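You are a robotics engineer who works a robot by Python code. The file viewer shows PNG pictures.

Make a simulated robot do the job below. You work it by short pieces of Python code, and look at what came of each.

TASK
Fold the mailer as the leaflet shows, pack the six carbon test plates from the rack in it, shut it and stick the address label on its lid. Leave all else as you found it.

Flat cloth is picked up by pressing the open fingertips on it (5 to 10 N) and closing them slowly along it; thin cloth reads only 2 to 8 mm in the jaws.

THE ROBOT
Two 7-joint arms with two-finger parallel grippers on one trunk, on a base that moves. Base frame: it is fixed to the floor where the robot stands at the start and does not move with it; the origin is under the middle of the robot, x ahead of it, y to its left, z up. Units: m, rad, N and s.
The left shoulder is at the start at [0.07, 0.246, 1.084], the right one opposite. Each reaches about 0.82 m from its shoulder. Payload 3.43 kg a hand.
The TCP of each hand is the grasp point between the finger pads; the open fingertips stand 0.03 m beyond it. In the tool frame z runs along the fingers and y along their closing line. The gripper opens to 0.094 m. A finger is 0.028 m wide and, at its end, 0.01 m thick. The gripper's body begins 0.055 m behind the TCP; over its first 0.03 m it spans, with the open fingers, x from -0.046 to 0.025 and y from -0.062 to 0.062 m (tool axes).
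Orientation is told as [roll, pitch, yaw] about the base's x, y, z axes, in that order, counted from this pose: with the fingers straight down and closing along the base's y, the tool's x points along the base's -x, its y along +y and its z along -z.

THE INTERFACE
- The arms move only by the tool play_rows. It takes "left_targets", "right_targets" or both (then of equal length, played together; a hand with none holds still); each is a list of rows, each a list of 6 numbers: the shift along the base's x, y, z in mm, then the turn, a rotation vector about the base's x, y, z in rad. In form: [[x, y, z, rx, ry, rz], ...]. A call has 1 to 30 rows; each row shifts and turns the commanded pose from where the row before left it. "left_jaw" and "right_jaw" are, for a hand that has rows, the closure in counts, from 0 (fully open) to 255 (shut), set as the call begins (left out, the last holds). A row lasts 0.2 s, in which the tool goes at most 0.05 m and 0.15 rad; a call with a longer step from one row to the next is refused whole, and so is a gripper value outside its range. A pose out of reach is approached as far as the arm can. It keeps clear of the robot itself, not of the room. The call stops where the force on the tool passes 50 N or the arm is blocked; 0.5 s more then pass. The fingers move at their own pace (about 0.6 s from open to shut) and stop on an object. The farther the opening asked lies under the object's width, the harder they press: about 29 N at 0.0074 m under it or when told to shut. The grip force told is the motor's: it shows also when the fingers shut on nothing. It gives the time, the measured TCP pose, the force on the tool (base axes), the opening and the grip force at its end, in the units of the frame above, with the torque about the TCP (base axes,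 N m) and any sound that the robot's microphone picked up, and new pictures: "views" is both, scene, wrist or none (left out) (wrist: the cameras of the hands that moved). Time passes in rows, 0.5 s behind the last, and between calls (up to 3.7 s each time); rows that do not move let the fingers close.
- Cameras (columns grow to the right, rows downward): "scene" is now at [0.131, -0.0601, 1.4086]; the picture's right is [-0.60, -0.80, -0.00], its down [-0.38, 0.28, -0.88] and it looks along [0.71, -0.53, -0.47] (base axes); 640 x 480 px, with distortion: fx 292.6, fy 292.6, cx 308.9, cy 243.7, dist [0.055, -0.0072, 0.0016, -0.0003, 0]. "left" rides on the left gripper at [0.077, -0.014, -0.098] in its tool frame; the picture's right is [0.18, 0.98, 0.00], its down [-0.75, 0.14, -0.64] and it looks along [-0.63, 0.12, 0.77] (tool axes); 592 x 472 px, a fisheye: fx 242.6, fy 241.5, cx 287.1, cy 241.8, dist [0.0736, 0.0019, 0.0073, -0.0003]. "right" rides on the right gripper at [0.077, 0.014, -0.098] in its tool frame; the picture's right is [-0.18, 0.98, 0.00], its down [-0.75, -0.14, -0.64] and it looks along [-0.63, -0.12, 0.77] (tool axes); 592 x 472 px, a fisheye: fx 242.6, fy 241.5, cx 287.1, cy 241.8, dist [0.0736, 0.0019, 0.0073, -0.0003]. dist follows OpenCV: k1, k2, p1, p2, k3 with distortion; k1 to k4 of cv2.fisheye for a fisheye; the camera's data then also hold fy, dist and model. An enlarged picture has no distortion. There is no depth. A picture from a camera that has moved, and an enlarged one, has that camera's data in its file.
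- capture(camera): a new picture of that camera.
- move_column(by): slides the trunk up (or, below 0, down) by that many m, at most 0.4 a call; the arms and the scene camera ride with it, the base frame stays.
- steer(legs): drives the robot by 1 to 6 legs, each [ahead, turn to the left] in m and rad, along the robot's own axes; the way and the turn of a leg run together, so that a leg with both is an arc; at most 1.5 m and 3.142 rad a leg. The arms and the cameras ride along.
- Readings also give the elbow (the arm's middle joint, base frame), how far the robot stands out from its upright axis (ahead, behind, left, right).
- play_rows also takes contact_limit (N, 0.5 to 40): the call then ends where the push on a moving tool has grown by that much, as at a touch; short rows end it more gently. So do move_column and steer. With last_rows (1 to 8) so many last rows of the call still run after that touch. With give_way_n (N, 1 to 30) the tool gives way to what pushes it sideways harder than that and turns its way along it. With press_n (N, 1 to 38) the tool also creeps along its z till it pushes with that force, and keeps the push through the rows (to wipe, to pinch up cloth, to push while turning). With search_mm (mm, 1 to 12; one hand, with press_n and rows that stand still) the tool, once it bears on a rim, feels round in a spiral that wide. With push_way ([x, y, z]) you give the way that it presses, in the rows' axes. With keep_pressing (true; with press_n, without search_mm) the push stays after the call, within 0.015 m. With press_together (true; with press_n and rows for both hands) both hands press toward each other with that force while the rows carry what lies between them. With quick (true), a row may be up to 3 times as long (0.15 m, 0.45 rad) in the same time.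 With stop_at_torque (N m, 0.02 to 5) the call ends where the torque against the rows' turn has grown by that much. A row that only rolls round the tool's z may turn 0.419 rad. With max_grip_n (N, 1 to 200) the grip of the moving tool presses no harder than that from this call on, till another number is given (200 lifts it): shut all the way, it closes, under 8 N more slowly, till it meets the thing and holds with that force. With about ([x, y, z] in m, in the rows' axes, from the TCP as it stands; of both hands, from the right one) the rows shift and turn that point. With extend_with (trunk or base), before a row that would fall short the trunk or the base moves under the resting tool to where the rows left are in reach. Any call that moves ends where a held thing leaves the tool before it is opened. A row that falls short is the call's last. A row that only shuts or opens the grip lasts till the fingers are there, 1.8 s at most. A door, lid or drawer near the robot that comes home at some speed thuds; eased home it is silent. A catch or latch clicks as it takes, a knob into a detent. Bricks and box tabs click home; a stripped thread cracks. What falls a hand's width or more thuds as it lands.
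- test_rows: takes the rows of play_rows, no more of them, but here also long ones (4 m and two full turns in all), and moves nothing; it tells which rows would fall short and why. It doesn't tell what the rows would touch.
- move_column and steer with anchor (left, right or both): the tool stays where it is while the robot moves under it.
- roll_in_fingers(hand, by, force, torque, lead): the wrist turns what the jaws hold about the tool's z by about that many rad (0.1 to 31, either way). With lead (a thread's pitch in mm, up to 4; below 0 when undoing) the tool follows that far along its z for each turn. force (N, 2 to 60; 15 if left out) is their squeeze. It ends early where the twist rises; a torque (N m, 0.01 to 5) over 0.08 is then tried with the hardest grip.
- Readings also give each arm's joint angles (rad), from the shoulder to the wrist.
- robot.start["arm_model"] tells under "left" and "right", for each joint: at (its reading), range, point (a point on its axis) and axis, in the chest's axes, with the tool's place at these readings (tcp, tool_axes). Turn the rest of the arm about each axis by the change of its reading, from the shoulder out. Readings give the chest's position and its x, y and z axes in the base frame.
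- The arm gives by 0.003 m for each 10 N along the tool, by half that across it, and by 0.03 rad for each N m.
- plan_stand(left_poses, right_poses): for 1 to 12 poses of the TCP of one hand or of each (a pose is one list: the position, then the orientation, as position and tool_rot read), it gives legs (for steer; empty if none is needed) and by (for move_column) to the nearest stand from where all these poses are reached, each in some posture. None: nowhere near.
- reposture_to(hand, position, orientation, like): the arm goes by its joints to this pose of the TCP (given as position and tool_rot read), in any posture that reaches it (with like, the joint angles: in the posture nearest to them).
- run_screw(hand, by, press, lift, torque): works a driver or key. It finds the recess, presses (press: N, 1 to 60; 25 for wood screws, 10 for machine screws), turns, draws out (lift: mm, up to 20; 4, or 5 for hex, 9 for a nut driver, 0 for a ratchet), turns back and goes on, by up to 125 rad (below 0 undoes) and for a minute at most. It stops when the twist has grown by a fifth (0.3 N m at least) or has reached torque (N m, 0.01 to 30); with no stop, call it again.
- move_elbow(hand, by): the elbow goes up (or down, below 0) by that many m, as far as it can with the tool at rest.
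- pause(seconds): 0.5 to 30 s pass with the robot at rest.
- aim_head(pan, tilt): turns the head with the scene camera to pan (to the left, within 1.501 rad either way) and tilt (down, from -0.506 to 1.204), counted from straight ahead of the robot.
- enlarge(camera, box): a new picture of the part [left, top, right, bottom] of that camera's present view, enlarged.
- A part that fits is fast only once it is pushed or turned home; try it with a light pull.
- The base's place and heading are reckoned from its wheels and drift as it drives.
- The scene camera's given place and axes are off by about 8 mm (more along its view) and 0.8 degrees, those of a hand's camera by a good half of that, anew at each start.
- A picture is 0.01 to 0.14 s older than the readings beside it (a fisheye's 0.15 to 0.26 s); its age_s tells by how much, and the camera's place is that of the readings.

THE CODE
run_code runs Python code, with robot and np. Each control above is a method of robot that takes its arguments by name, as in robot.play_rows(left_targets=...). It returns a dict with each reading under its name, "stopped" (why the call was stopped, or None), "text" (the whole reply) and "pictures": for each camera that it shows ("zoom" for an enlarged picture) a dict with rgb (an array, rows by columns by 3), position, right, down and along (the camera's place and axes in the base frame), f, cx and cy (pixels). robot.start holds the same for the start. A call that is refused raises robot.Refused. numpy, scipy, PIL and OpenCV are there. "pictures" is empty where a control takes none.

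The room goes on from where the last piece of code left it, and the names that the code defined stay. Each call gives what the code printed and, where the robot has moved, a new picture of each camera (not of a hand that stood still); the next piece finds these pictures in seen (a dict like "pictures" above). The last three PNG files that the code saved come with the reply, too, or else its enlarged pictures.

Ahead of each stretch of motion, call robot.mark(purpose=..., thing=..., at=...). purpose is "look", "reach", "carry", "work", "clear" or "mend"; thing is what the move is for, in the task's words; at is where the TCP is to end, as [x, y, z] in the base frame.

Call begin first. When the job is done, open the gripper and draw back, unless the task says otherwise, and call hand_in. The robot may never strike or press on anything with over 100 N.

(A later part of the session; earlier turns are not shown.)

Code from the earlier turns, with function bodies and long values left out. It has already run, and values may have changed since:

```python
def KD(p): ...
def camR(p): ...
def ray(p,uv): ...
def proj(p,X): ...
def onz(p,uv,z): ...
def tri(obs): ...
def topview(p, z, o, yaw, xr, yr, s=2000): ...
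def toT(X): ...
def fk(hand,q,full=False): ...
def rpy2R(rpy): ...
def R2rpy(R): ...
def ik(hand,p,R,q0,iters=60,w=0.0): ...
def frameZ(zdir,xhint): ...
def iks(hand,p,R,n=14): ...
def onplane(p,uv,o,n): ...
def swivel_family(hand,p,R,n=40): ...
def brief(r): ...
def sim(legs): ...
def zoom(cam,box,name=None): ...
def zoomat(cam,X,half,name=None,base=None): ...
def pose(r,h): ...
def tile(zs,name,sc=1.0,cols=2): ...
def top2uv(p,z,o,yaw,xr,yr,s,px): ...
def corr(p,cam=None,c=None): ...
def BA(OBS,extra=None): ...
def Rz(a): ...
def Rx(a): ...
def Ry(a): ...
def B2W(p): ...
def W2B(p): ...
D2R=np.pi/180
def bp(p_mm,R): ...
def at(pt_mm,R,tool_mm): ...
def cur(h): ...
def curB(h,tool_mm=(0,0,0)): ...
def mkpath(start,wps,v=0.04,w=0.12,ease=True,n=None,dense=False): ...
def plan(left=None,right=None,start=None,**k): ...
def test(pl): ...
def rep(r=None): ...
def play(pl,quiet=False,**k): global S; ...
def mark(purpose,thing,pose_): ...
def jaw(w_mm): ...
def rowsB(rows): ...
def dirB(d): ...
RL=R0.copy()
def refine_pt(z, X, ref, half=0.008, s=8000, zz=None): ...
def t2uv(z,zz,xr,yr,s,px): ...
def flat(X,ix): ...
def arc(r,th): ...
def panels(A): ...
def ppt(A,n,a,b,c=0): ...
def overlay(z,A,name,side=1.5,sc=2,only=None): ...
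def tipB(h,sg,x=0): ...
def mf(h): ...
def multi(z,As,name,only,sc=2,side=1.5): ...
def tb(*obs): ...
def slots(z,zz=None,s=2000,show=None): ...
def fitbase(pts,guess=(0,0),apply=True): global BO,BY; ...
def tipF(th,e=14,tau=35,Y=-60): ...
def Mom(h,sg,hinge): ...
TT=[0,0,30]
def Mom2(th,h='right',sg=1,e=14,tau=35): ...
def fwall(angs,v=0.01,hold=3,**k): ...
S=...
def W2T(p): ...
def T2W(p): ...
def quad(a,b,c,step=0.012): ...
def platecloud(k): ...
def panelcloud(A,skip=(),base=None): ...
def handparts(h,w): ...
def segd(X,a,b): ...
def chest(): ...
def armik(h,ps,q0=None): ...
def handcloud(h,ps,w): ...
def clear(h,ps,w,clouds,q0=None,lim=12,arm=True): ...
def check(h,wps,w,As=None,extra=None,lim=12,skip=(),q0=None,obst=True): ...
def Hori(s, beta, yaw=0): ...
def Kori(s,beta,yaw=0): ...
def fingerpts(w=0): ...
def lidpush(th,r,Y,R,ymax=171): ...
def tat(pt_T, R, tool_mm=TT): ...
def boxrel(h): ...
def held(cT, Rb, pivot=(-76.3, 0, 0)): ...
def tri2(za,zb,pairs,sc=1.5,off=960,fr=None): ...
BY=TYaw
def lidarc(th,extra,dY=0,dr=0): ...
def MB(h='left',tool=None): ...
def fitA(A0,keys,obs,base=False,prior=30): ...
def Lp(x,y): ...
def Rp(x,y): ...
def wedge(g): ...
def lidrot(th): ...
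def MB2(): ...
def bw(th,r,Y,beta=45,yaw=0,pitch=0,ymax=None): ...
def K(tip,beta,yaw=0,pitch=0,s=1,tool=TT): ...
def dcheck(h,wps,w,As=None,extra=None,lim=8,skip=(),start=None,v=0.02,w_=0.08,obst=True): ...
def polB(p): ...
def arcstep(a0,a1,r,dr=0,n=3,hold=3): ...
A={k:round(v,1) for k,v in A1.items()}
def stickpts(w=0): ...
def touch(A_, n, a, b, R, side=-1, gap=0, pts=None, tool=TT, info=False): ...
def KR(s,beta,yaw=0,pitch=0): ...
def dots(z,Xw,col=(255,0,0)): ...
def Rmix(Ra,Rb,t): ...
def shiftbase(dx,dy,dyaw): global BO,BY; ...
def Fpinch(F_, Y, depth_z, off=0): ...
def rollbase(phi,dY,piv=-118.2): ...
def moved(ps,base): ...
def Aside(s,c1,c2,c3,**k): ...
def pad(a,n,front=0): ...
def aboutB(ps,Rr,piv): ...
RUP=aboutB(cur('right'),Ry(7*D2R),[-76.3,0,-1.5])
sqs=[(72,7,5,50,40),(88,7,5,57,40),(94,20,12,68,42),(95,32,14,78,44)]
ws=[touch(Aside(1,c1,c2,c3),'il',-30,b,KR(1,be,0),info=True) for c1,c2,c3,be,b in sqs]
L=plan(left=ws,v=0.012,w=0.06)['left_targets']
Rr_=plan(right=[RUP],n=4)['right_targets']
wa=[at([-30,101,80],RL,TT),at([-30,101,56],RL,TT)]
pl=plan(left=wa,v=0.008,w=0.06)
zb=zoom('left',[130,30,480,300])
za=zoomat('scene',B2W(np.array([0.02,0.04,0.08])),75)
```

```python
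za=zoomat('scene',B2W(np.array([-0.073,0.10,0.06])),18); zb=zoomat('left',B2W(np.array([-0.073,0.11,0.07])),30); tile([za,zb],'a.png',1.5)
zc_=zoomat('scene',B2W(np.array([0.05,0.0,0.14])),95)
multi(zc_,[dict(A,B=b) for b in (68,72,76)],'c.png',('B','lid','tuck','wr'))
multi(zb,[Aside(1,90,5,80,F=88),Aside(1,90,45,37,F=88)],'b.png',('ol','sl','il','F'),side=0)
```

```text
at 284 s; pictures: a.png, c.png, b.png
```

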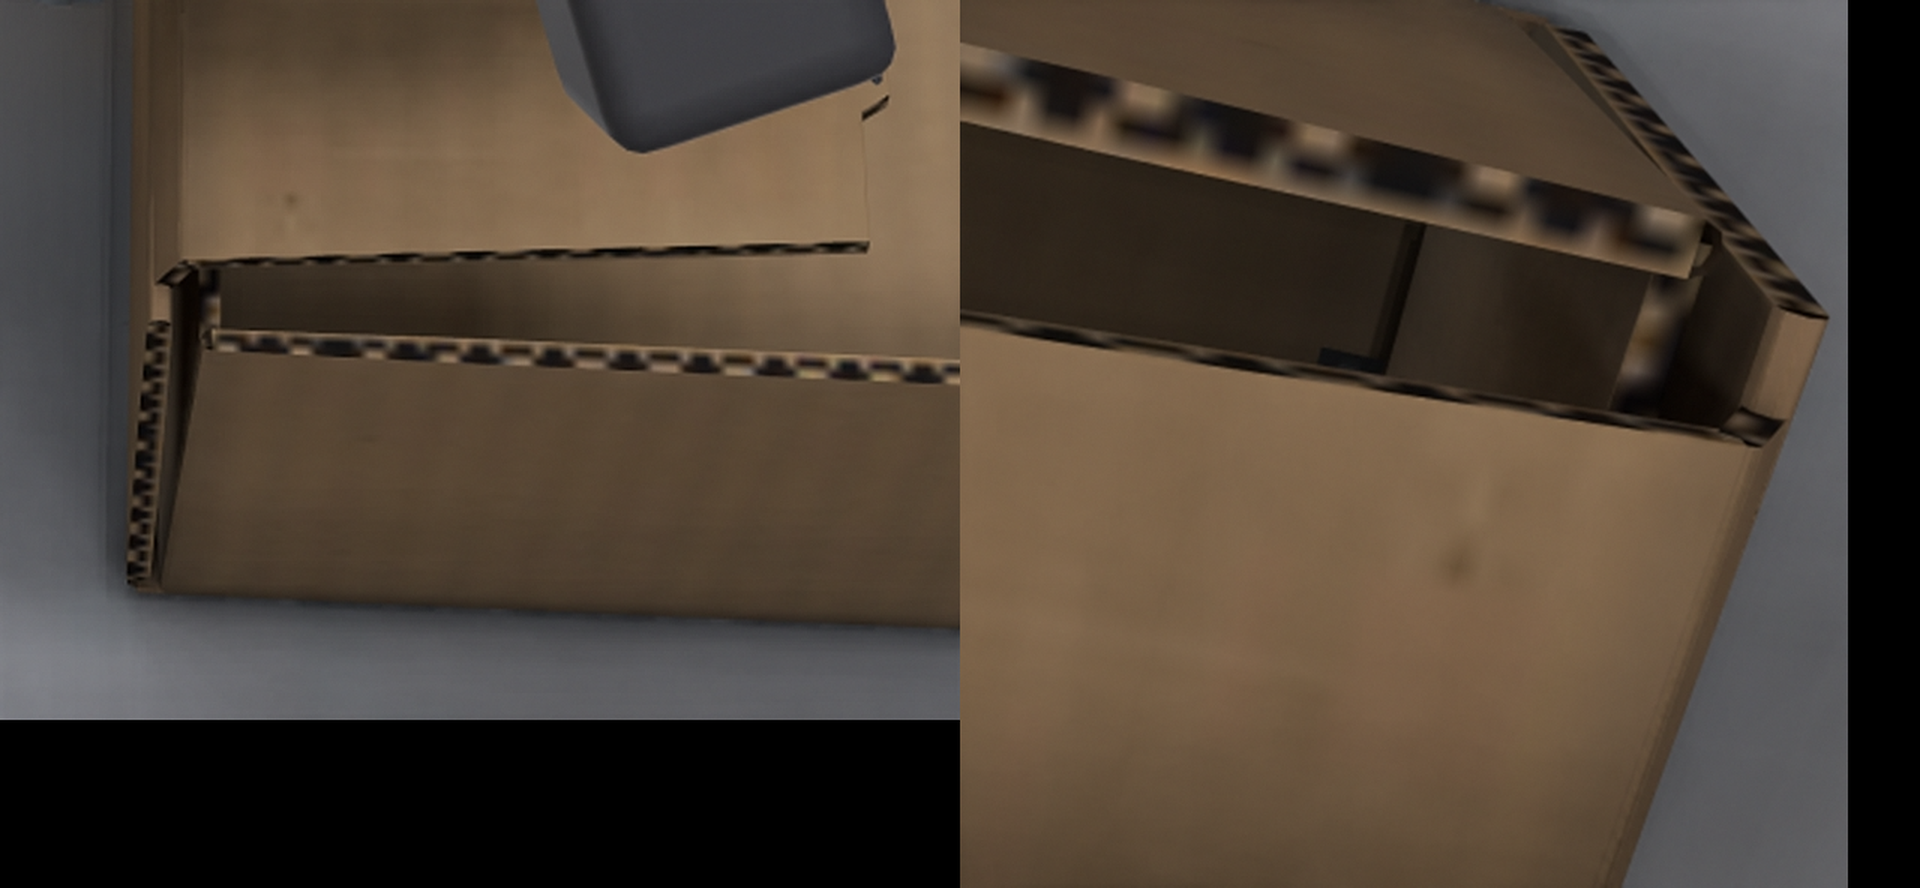

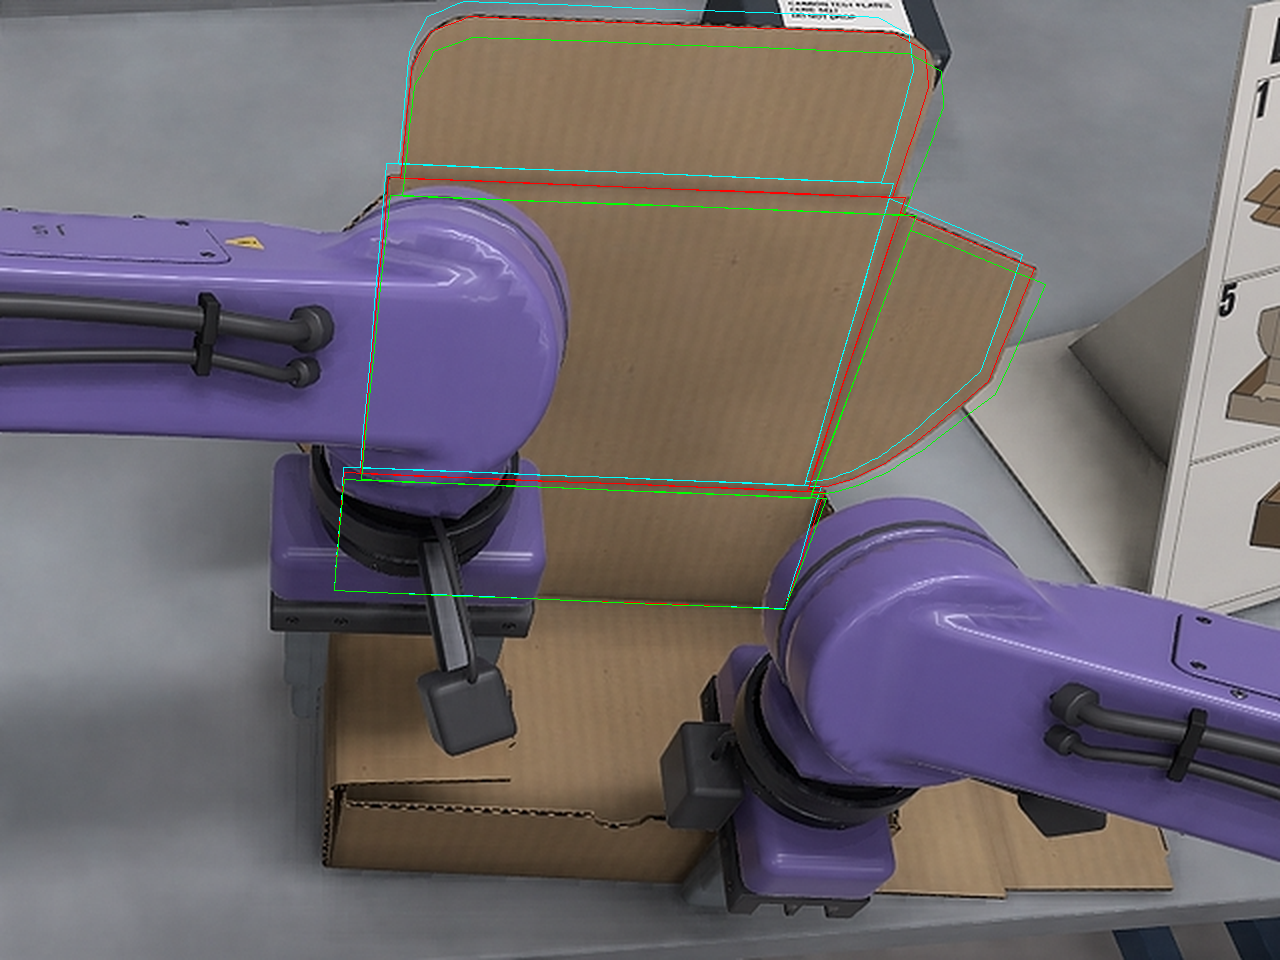

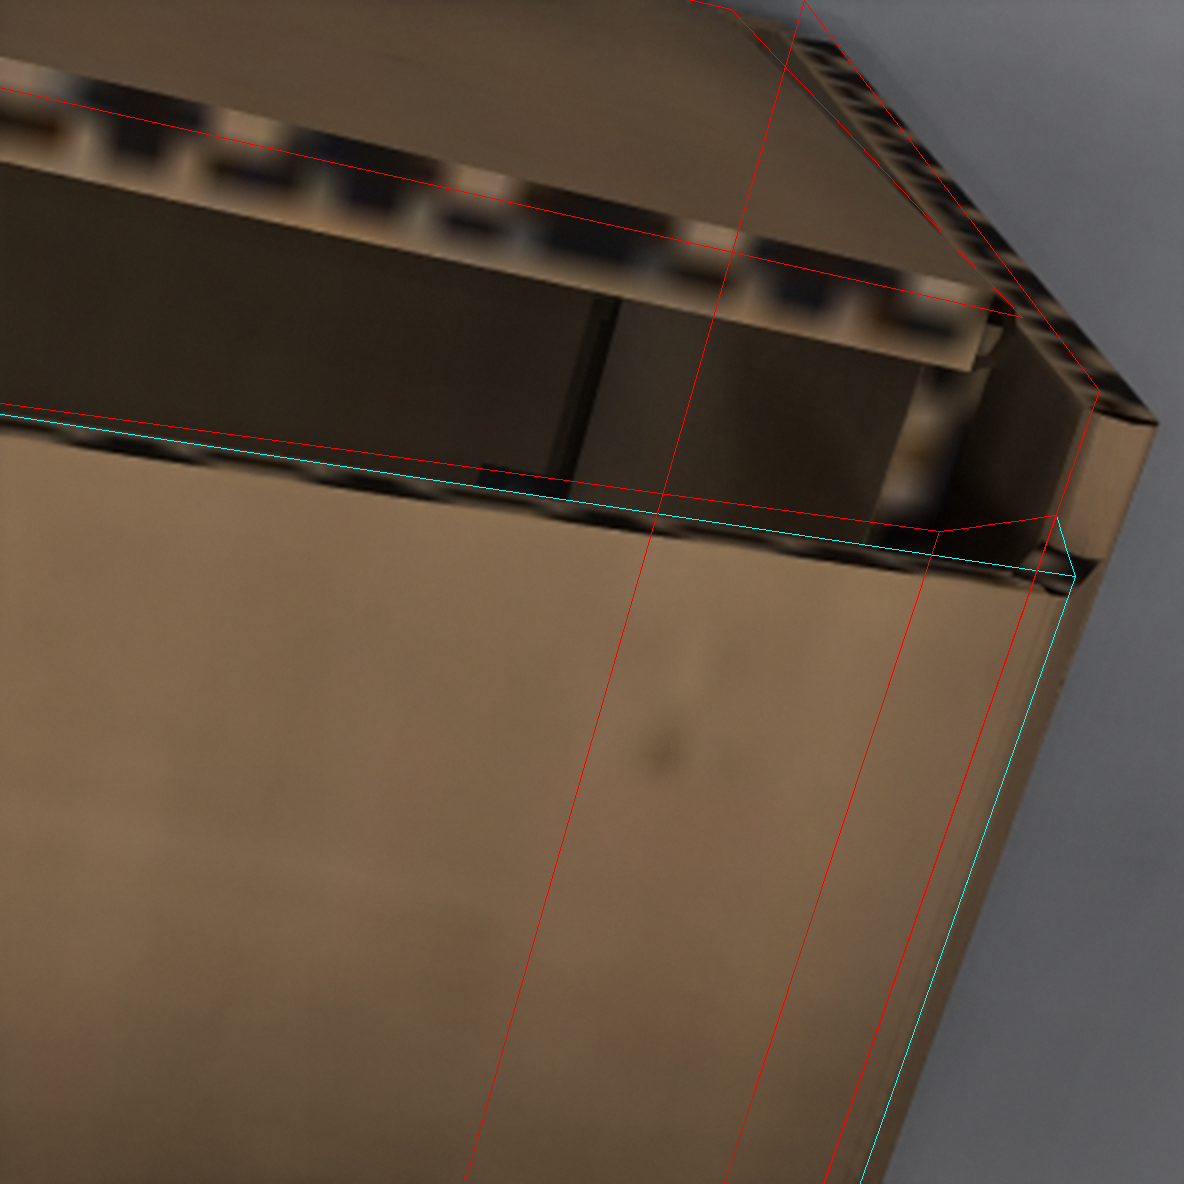

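```python
def tipY(h,sg): return np.round(tipB(h,sg),1)
print(tipY('left',-1),tipY('left',1))
play({'left_targets':rowsB([[0,0,-3,0,0,0],[0,0.2,-5,0,0,0],[0,0.7,-5,0,0,0],[0,1.2,-5,0,0,0],[0,1.4,-4,0,0,0],[0,1.0,-2,0,0,0]]+[[0]*6]*2)},contact_limit=20); print(mf('left'),mf('right'),tipY('left',-1),tipY('left',1))
zb=zoom('left',[130,30,480,300]); za=zoomat('scene',B2W(np.array([0.02,0.04,0.08])),75); tile([za,zb],'a.png',1.5)
```

```text
[-31.   71.7  82.5] [-30.9 125.8  80.9]
l B [-30.2  98.7 109.5] z [ 0.004 -0.055 -0.998] x [-1.     0.002 -0.004] F [-0.4  0.1  4.8] T [-0.09  0.03  0.  ] w 0.0541 g 0.2 q [ 1.57  0.12  1.36  1.51 -1.09 -1.55  1.82]
r B [-77.4 -56.6  36.1] z [ 0.039  0.005 -0.999] x [-0.002 -1.    -0.005] F [-1.7 -0.4  2.5] T [-0.    0.03 -0.02] w 0.0069 g 29.1 q [ 1.19  1.14  1.51  2.15 -1.51 -1.55 -0.01]
t 285.2 stopped stopped in row 6 (left hand): the force on the tool changed by as much as was asked; the commanded pose now lies on the row's line, as far along as the tool got chest z 1.2261 ["left joints allow a turn about the tool's z of: [5.061, -1.745]", 'stops so far: 3, the hardest at 97 N', "stopped in row 6 (left hand): the force on the tool changed by as much as was asked; the commanded pose now lies on the row's line, as far along as the tool got"]
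[-0.4   0.14  4.8 ] [-1.71 -0.37  2.5 ] [-30.2  70.1  81. ] [-30.1 124.1  78.1]
at 285 s; pictures: scene, left, a.png
```

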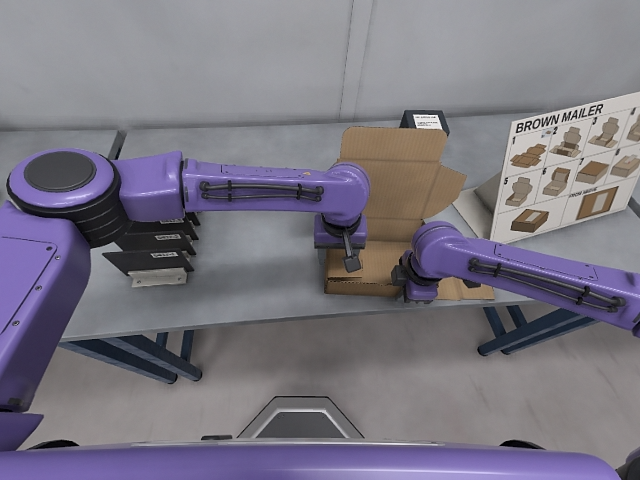

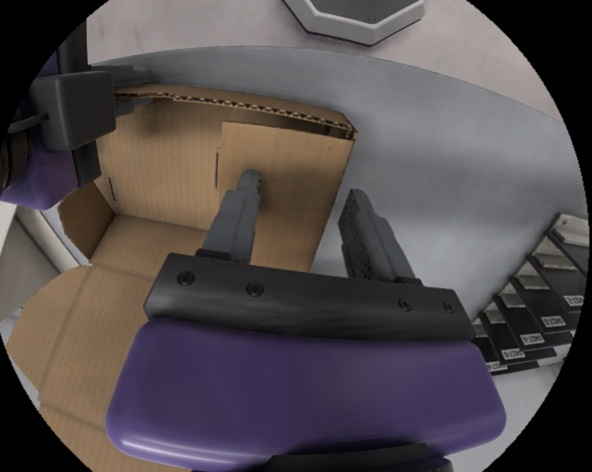

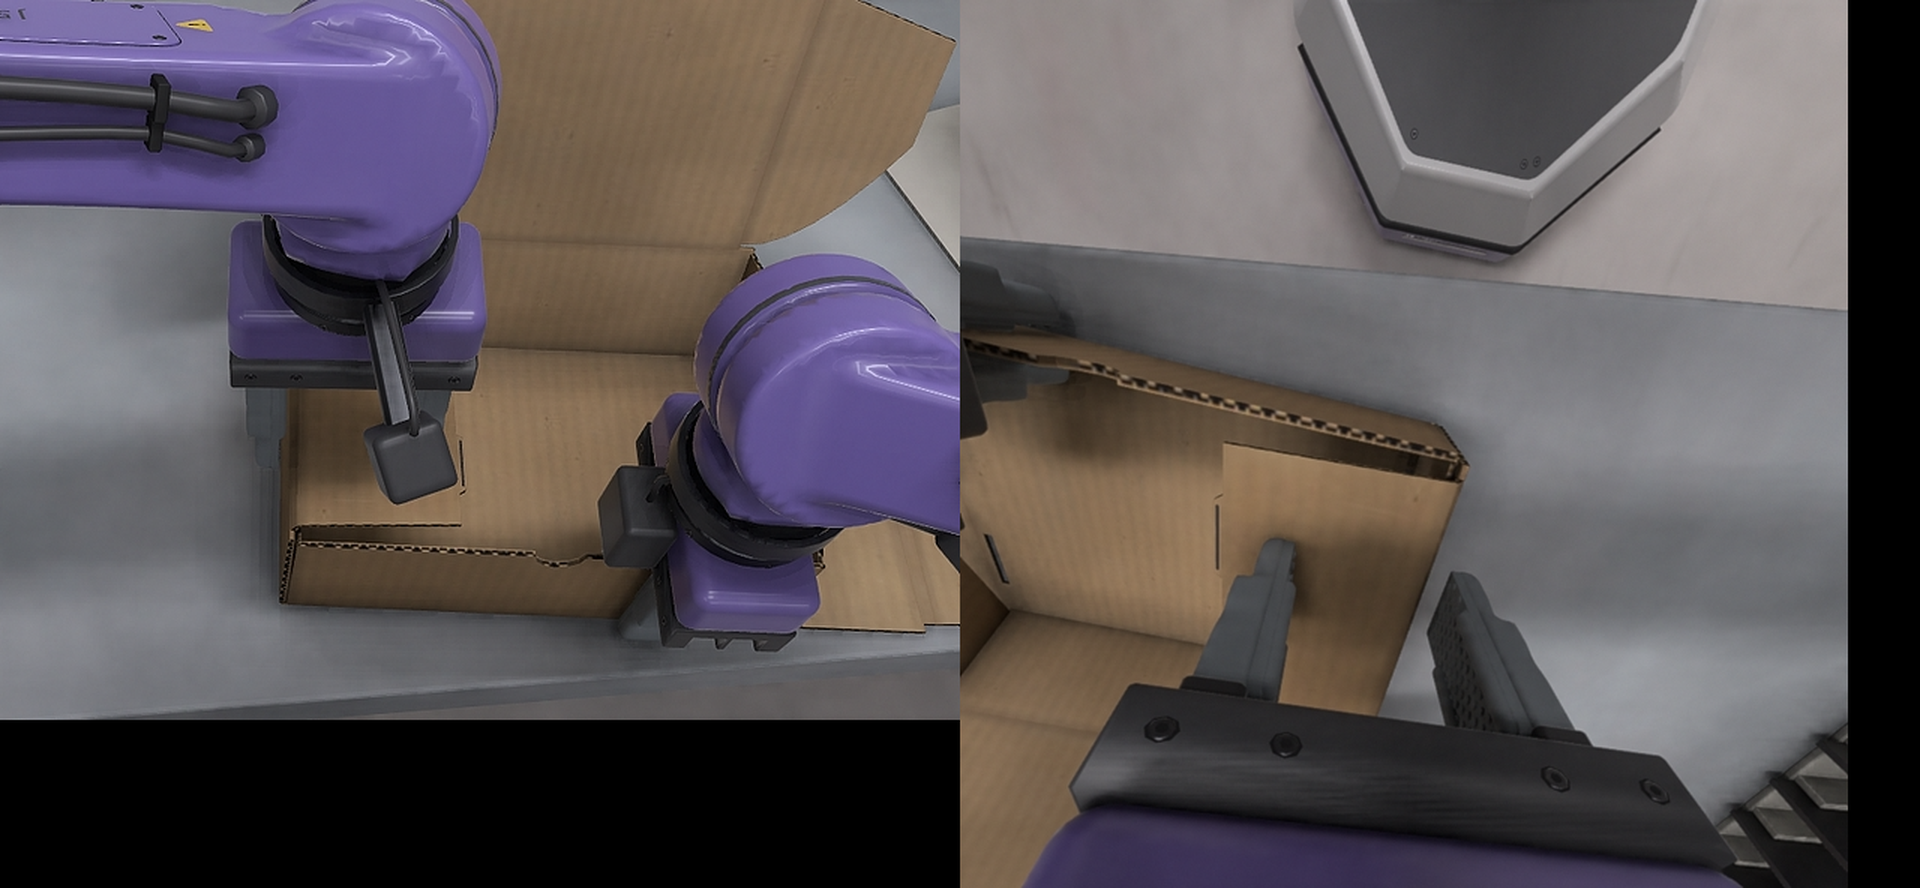

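```python
zc_=zoomat('scene',B2W(np.array([0.05,0.0,0.14])),95)
multi(zc_,[dict(A,B=b) for b in (72,74,76)],'c.png',('B','lid','tuck','wr'))
A.update(B=73.5,F=86,ol=90,sl=12,il=76)
def earpinch(A_,n,a,b,pitch=0):
    M=panels(A_)[n][0]; nrm=M[:3,2]*np.sign(M[1,2]); zz=Ry(pitch*D2R)@[0,0,-1.]; zz=zz-nrm*(zz@nrm); zz/=np.linalg.norm(zz)
    R=np.c_[np.cross(nrm,zz),nrm,zz]; return at((M@[a,b,0,1])[:3],R,TT)
EP=earpinch(A,'ebr',36,-56,-2); Re=Rz(-BY)@EP[1]; te=W2B(EP[0]+EP[1]@[0,0,.03])*1000; print(np.round(te),np.round(Re,2))
R_now=curB('right')[1]; t0=curB('right',TT)[0]
wR=[at(t0+[-2,0,60],R_now,TT),at(t0+[4,-8,92],Rmix(R_now,Re,0.12),TT),at([-20,-100,108],Rmix(R_now,Re,0.6),TT),at(te+[0,0,52],Re,TT)]
exL={'L':handcloud('left',cur('left'),54)}
dcheck('right',wR,28,A,extra=exL,lim=25); dcheck('right',[EP],28,A,extra=exL,lim=25,start=wR[-1])
EP2=aboutB(EP,Ry(-14.5*D2R),[76.3,0,-1.5]); check('right',[EP2],7,dict(A,B=88),extra=exL,lim=25)
print('L vs upright lid'); check('left',[cur('left'),at([-30,112,25],RL,TT)],[54,12],dict(A,B=89),lim=20,skip=('il','sl','ol'))
```

```text
[  33. -120.   49.] [[-1.   -0.09  0.03]
 [-0.09  1.    0.03]
 [-0.03  0.03 -1.  ]]
right 24 pts noik 0 q_end [ 1.46  1.12  1.55  1.81 -1.12 -1.71  1.16] any/table:8@0 tip-/base:8@0 fing+/F:11@0 tip+/F:11@4 fing-/F:15@0 tip-/F:15@0 tip+/base:16@0 body/F:20@0
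right 6 pts noik 0 q_end [ 1.34  1.09  1.56  1.77 -1.25 -1.59  1.11] tip-/ebr:13@3 tip+/ebr:14@4 fing-/ebr:14@4 fing+/ebr:14@4
0 ok [ 1.21  1.25  1.59  2.01 -1.65 -1.33  1.17] fing-/ebr:3 tip-/ebr:3 fing+/ebr:4 tip+/ebr:4 fing-/efr:10 fing+/efr:13 tip-/efr:13 tip+/efr:15
L vs upright lid
0 ok [ 1.57  0.12  1.36  1.51 -1.09 -1.56  1.81] tip+/efl:12
1 ok [ 1.49  0.1   1.29  1.46 -1.17 -1.52  1.79] fing+/efl:1 tip+/efl:1 fing-/efl:10 tip-/efl:10
at 285 s; pictures: c.png
```

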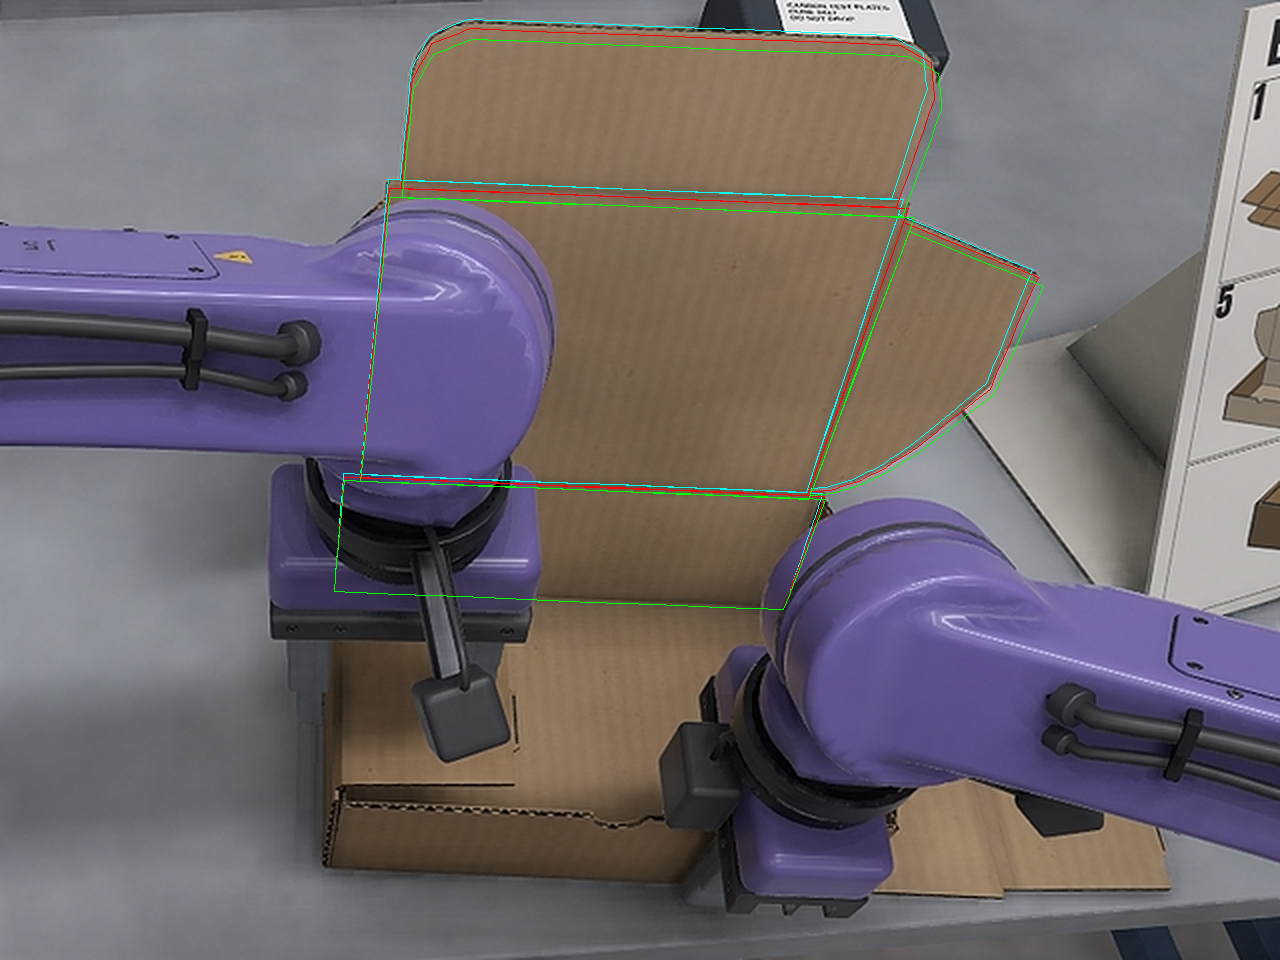

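```python
A['B']=73
mark('mend','mailer: right back ear, to pull the back wall upright',EP)
pl=plan(right=wR,v=0.035,w=0.135); pl['right_targets']=[[0]*6]+pl['right_targets']
play(pl,right_jaw=jaw(28))
zb=zoom('right',[130,60,450,300]); multi(zb,[A],'b.png',('B','ebr','base','F','efr'))
```

```text
l B [-29.5  96.1 107.4] z [ 0.001 -0.046 -0.999] x [-1.     0.005 -0.001] F [-0.4  0.2  2.4] T [-0.02  0.04 -0.05] w 0.0543 g 0.0 q [ 1.57  0.11  1.35  1.51 -1.09 -1.56  1.82]
r B [  33.1 -121.7  129.3] z [ 0.029  0.032 -0.999] x [-0.995 -0.094 -0.032] F [0.1 0.2 1.1] T [-0.    0.01  0.  ] w 0.0282 g 0.0 q [ 1.45  1.12  1.56  1.8  -1.12 -1.7   1.15]
t 289.3 stopped None chest z 1.2287 ["right joints allow a turn about the tool's z of: [1.92, -4.189]", 'stops so far: 3, the hardest at 97 N']
at 289 s; pictures: scene, right, b.png
```

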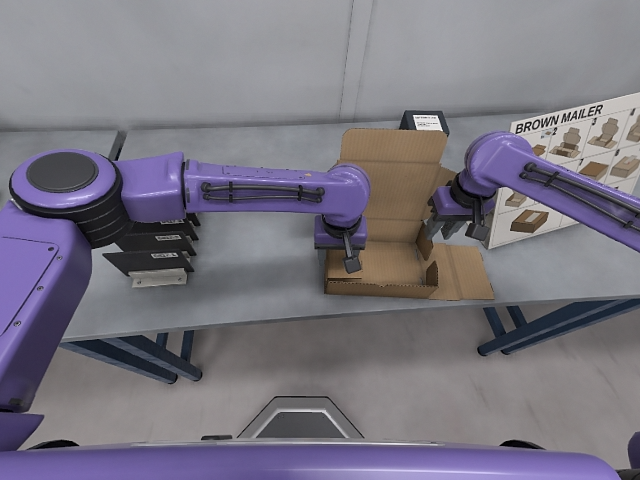

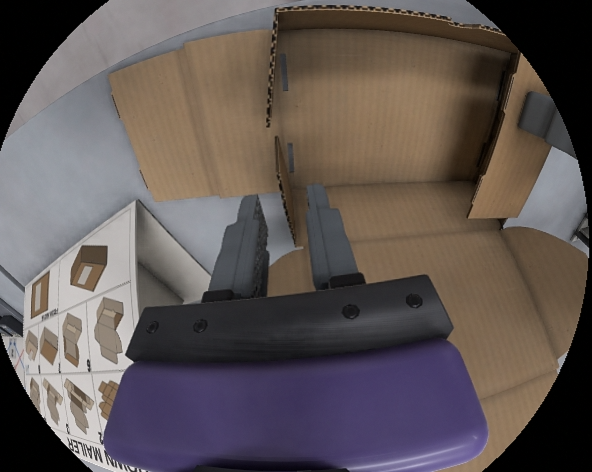

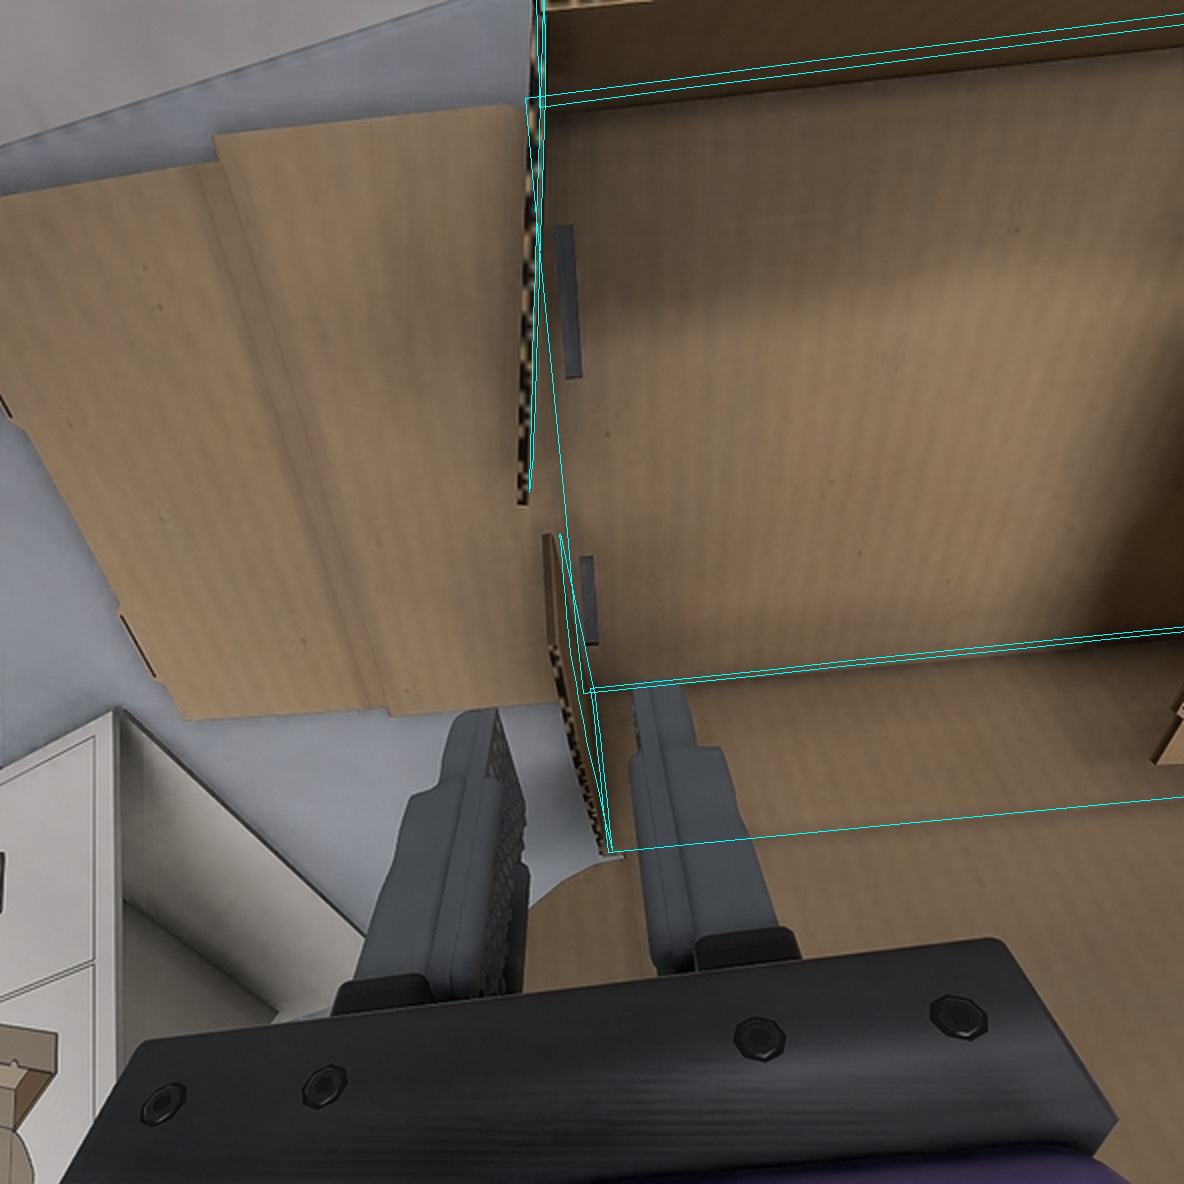

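```python
zb=zoomat('right',B2W(np.array([0.05,0.10,0.06])),55); za=zoomat('scene',B2W(np.array([0.0,-0.03,0.04])),70); tile([za,zb],'a.png',1.5)
z=zoom('right',[200,0,560,290]); print(np.round(slots(z),1))
multi(za,[A],'b.png',('B','ebr','base','F','efr','ir'))
```

```text
[[  41.4 -113.3]
 [ -38.7 -112.2]]
at 289 s; pictures: a.png, b.png
```

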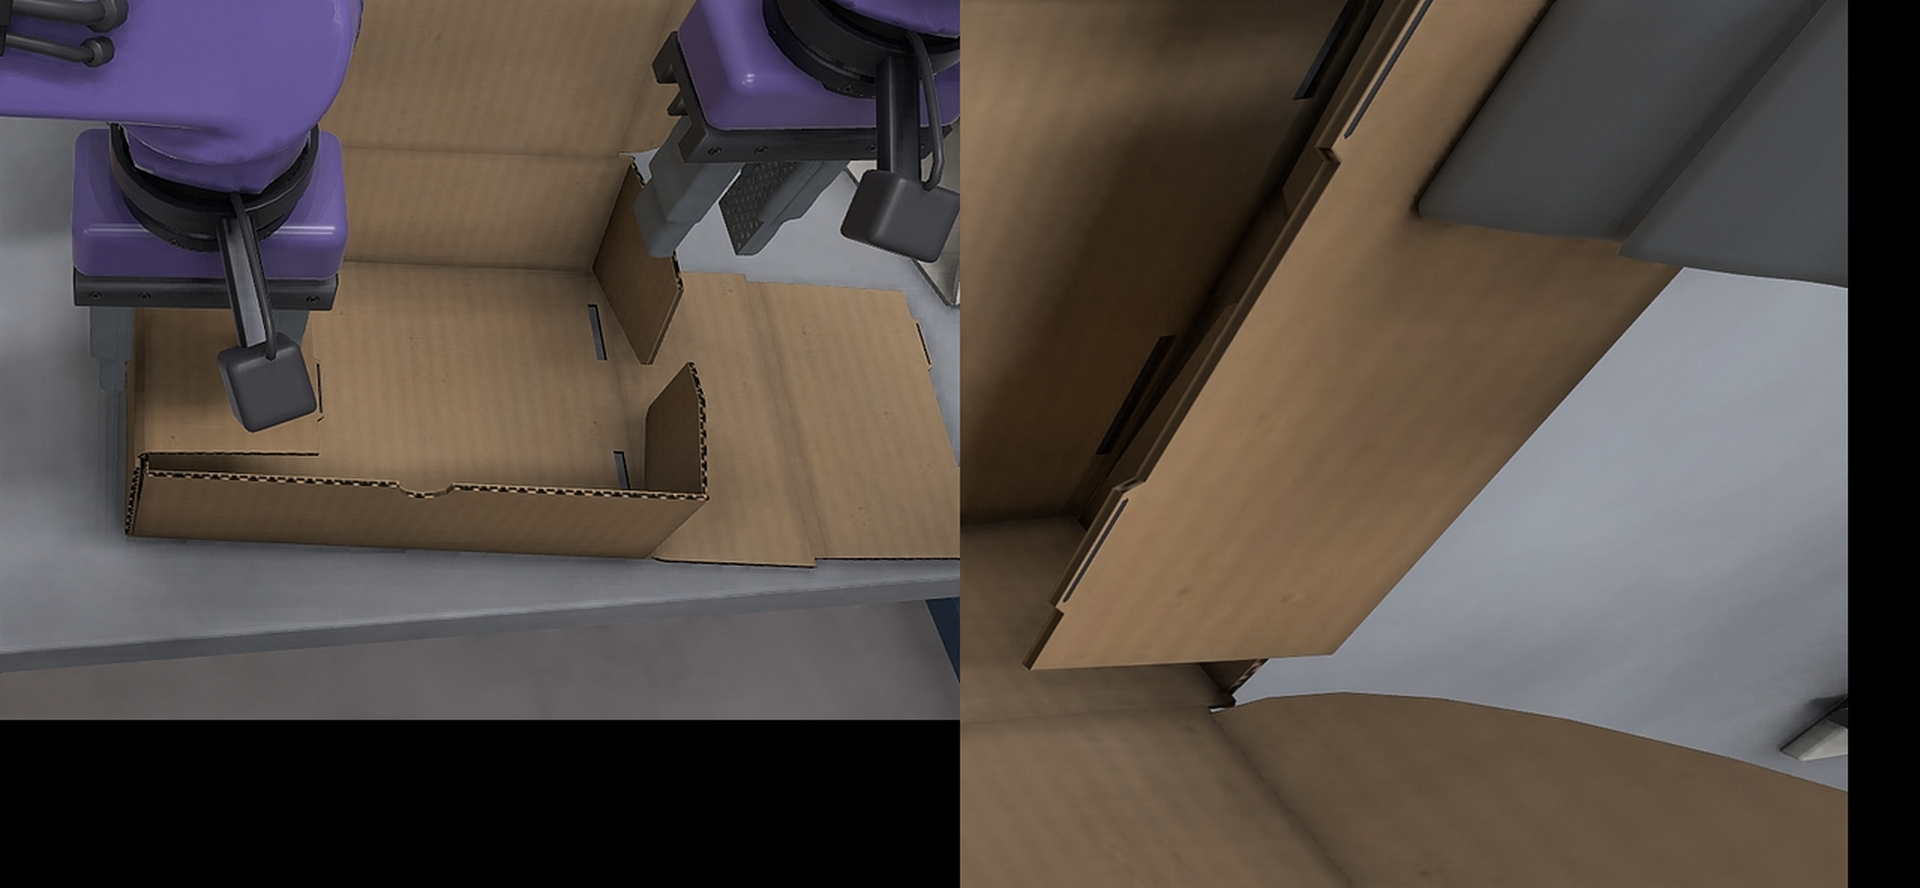

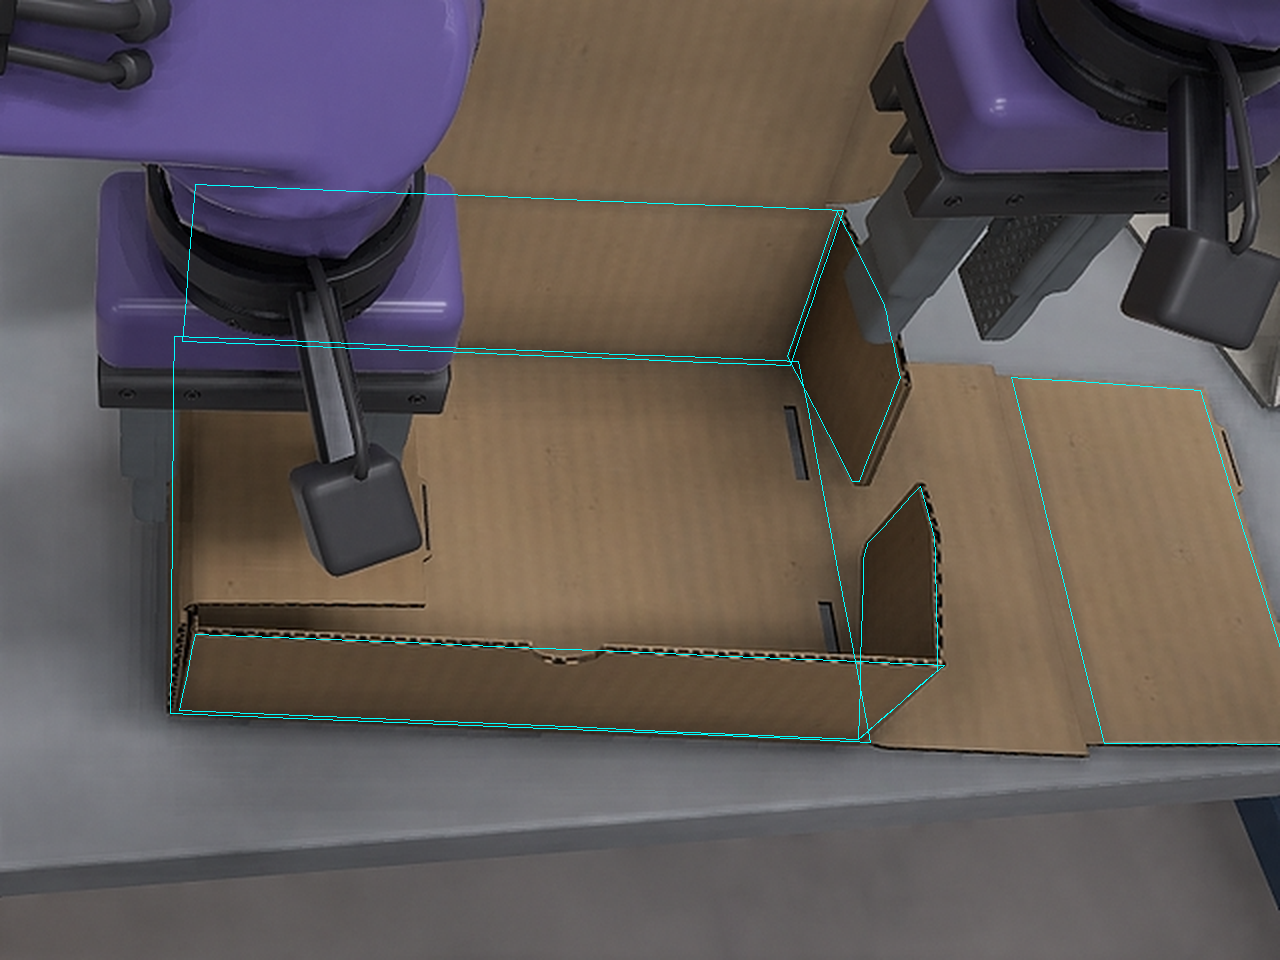

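```python
shiftbase(0.8,-0.8,-0.3); A.update(B=74.5,F=87,ebr=83,efr=80)
EP=earpinch(A,'ebr',36,-56,-2)
mark('mend','mailer: pull the back wall upright',EP)
play(plan(right=[EP],v=0.02),quiet=True)
play({'right_targets':[[0]*6]*2},right_jaw=255)
if 0.005<S['right_width']<0.009:
    E0=cur('right'); play(plan(right=[aboutB(E0,Ry(-d*D2R),[76.3,0,-1.5]) for d in (4.5,9,13.5)],v=0.008,w=0.035))
    print(mf('left'),mf('right'))
zb=zoomat('right',B2W(np.array([0.03,0.10,0.06])),60); za=zoomat('scene',B2W(np.array([0.02,0.0,0.1])),95); tile([za,zb],'a.png',1.5)
```

```text
l B [-31.5 100.2 107.4] z [ 0.003 -0.045 -0.999] x [-1.    -0.001 -0.003] F [-1.8 -0.1  2.2] T [-0.13  0.04 -0.04] w 0.0543 g 0.4 q [ 1.57  0.11  1.35  1.51 -1.09 -1.56  1.82]
r B [  30.5 -122.2   77.7] z [ 0.037  0.034 -0.999] x [-0.993 -0.113 -0.041] F [-0.6  0.9 -1.1] T [ 0.03 -0.01  0.05] w 0.0019 g 28.9 q [ 1.35  1.11  1.54  1.78 -1.25 -1.57  1.08]
t 291.7 stopped None chest z 1.2283 ['left_mean force: [-1.18, 0.16, 2.44]', 'right_mean force: [0.02, 0.2, 0.15]', "right joints allow a turn about the tool's z of: [1.92, -4.014]", 'stops so far: 3, the hardest at 97 N']
at 292 s; pictures: scene, right, a.png
```

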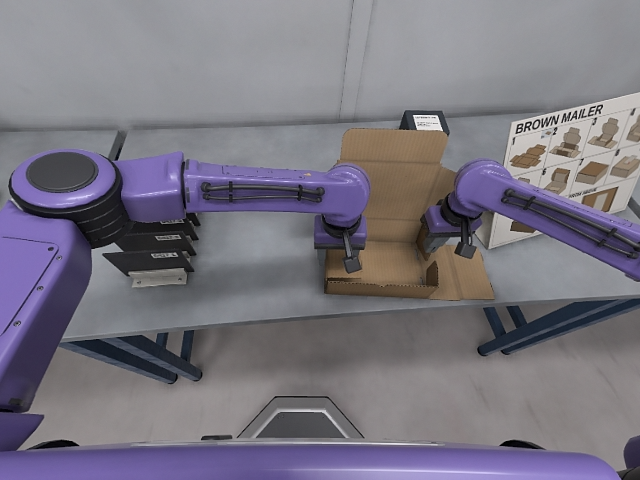

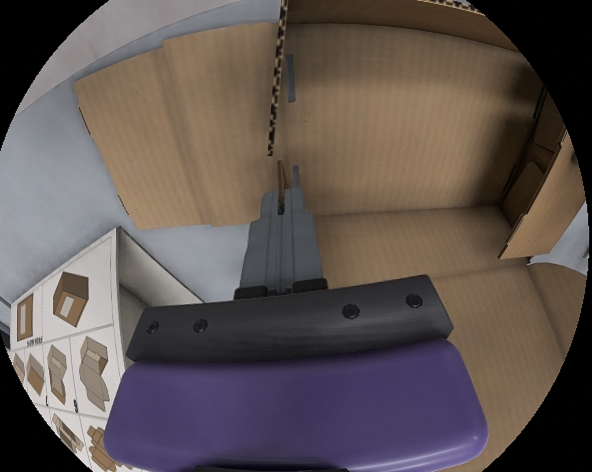

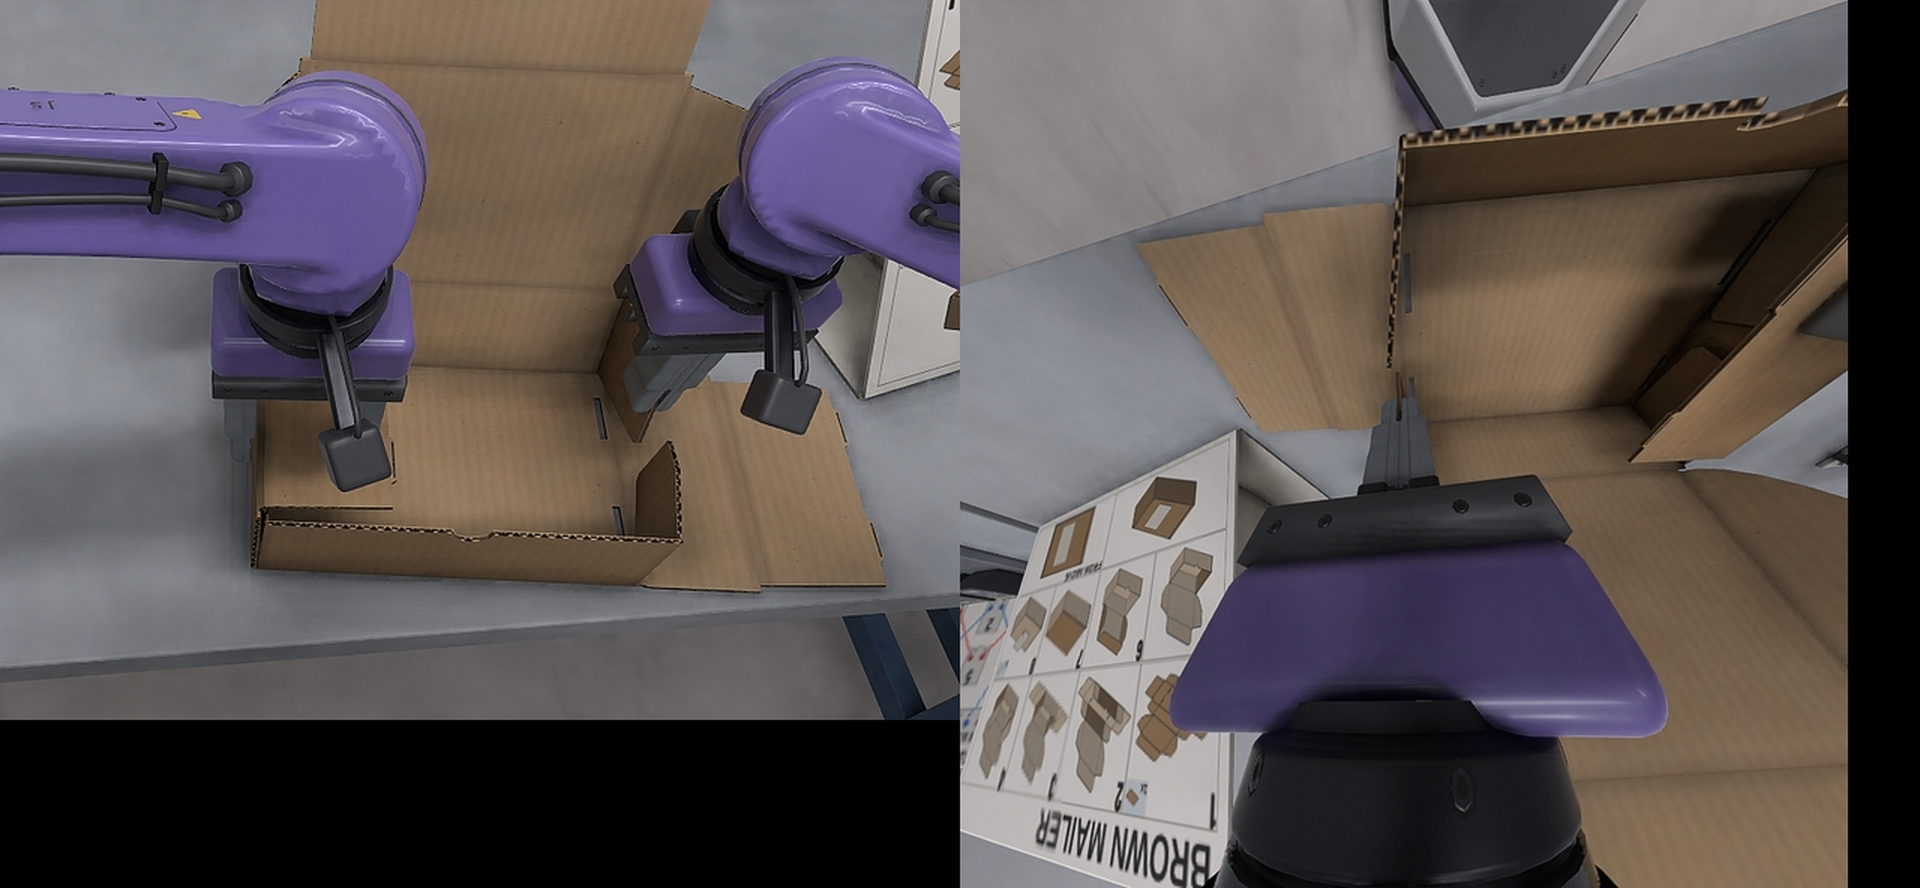

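```python
E0=cur('right'); wE=[aboutB(E0,Ry(-d*D2R),[76.3,0,-1.5]) for d in (4.5,9,13.5)]
mark('mend','mailer: pull the back wall upright',wE[-1])
pl=plan(right=wE,v=0.008,w=0.035); pl['right_targets']+=[[0]*6]*2
play(pl); print(mf('left'),mf('right'))
zb=zoomat('right',B2W(np.array([0.02,0.10,0.05])),60); za=zoomat('scene',B2W(np.array([0.02,0.0,0.1])),95); tile([za,zb],'a.png',1.5)
multi(za,[dict(A,B=88)],'b.png',('B','lid','tuck','base','F'))
```

```text
l B [-31.8  98.8 107.1] z [ 0.003 -0.042 -0.999] x [-1.    -0.005 -0.003] F [-0.4  0.4  0.9] T [-0.02  0.05 -0.04] w 0.054 g 0.0 q [ 1.57  0.11  1.35  1.51 -1.09 -1.56  1.82]
r B [  13.3 -123.2   66.8] z [ 0.264  0.033 -0.964] x [-0.958 -0.11  -0.266] F [ 1.5 -1.1  4.4] T [-0.04  0.1  -0.02] w 0.0019 g 29.1 q [ 1.29  1.25  1.51  2.   -1.62 -1.31  1.14]
t 294.1 stopped None chest z 1.2283 ['left_mean force: [0.15, 0.73, 1.15]', 'right_mean force: [0.21, -0.93, 3.57]', "right joints allow a turn about the tool's z of: [1.745, -4.014]", 'stops so far: 3, the hardest at 97 N']
[-0.18  0.72  1.15] [ 0.59 -0.75  3.57]
at 294 s; pictures: scene, right, a.png, b.png
```

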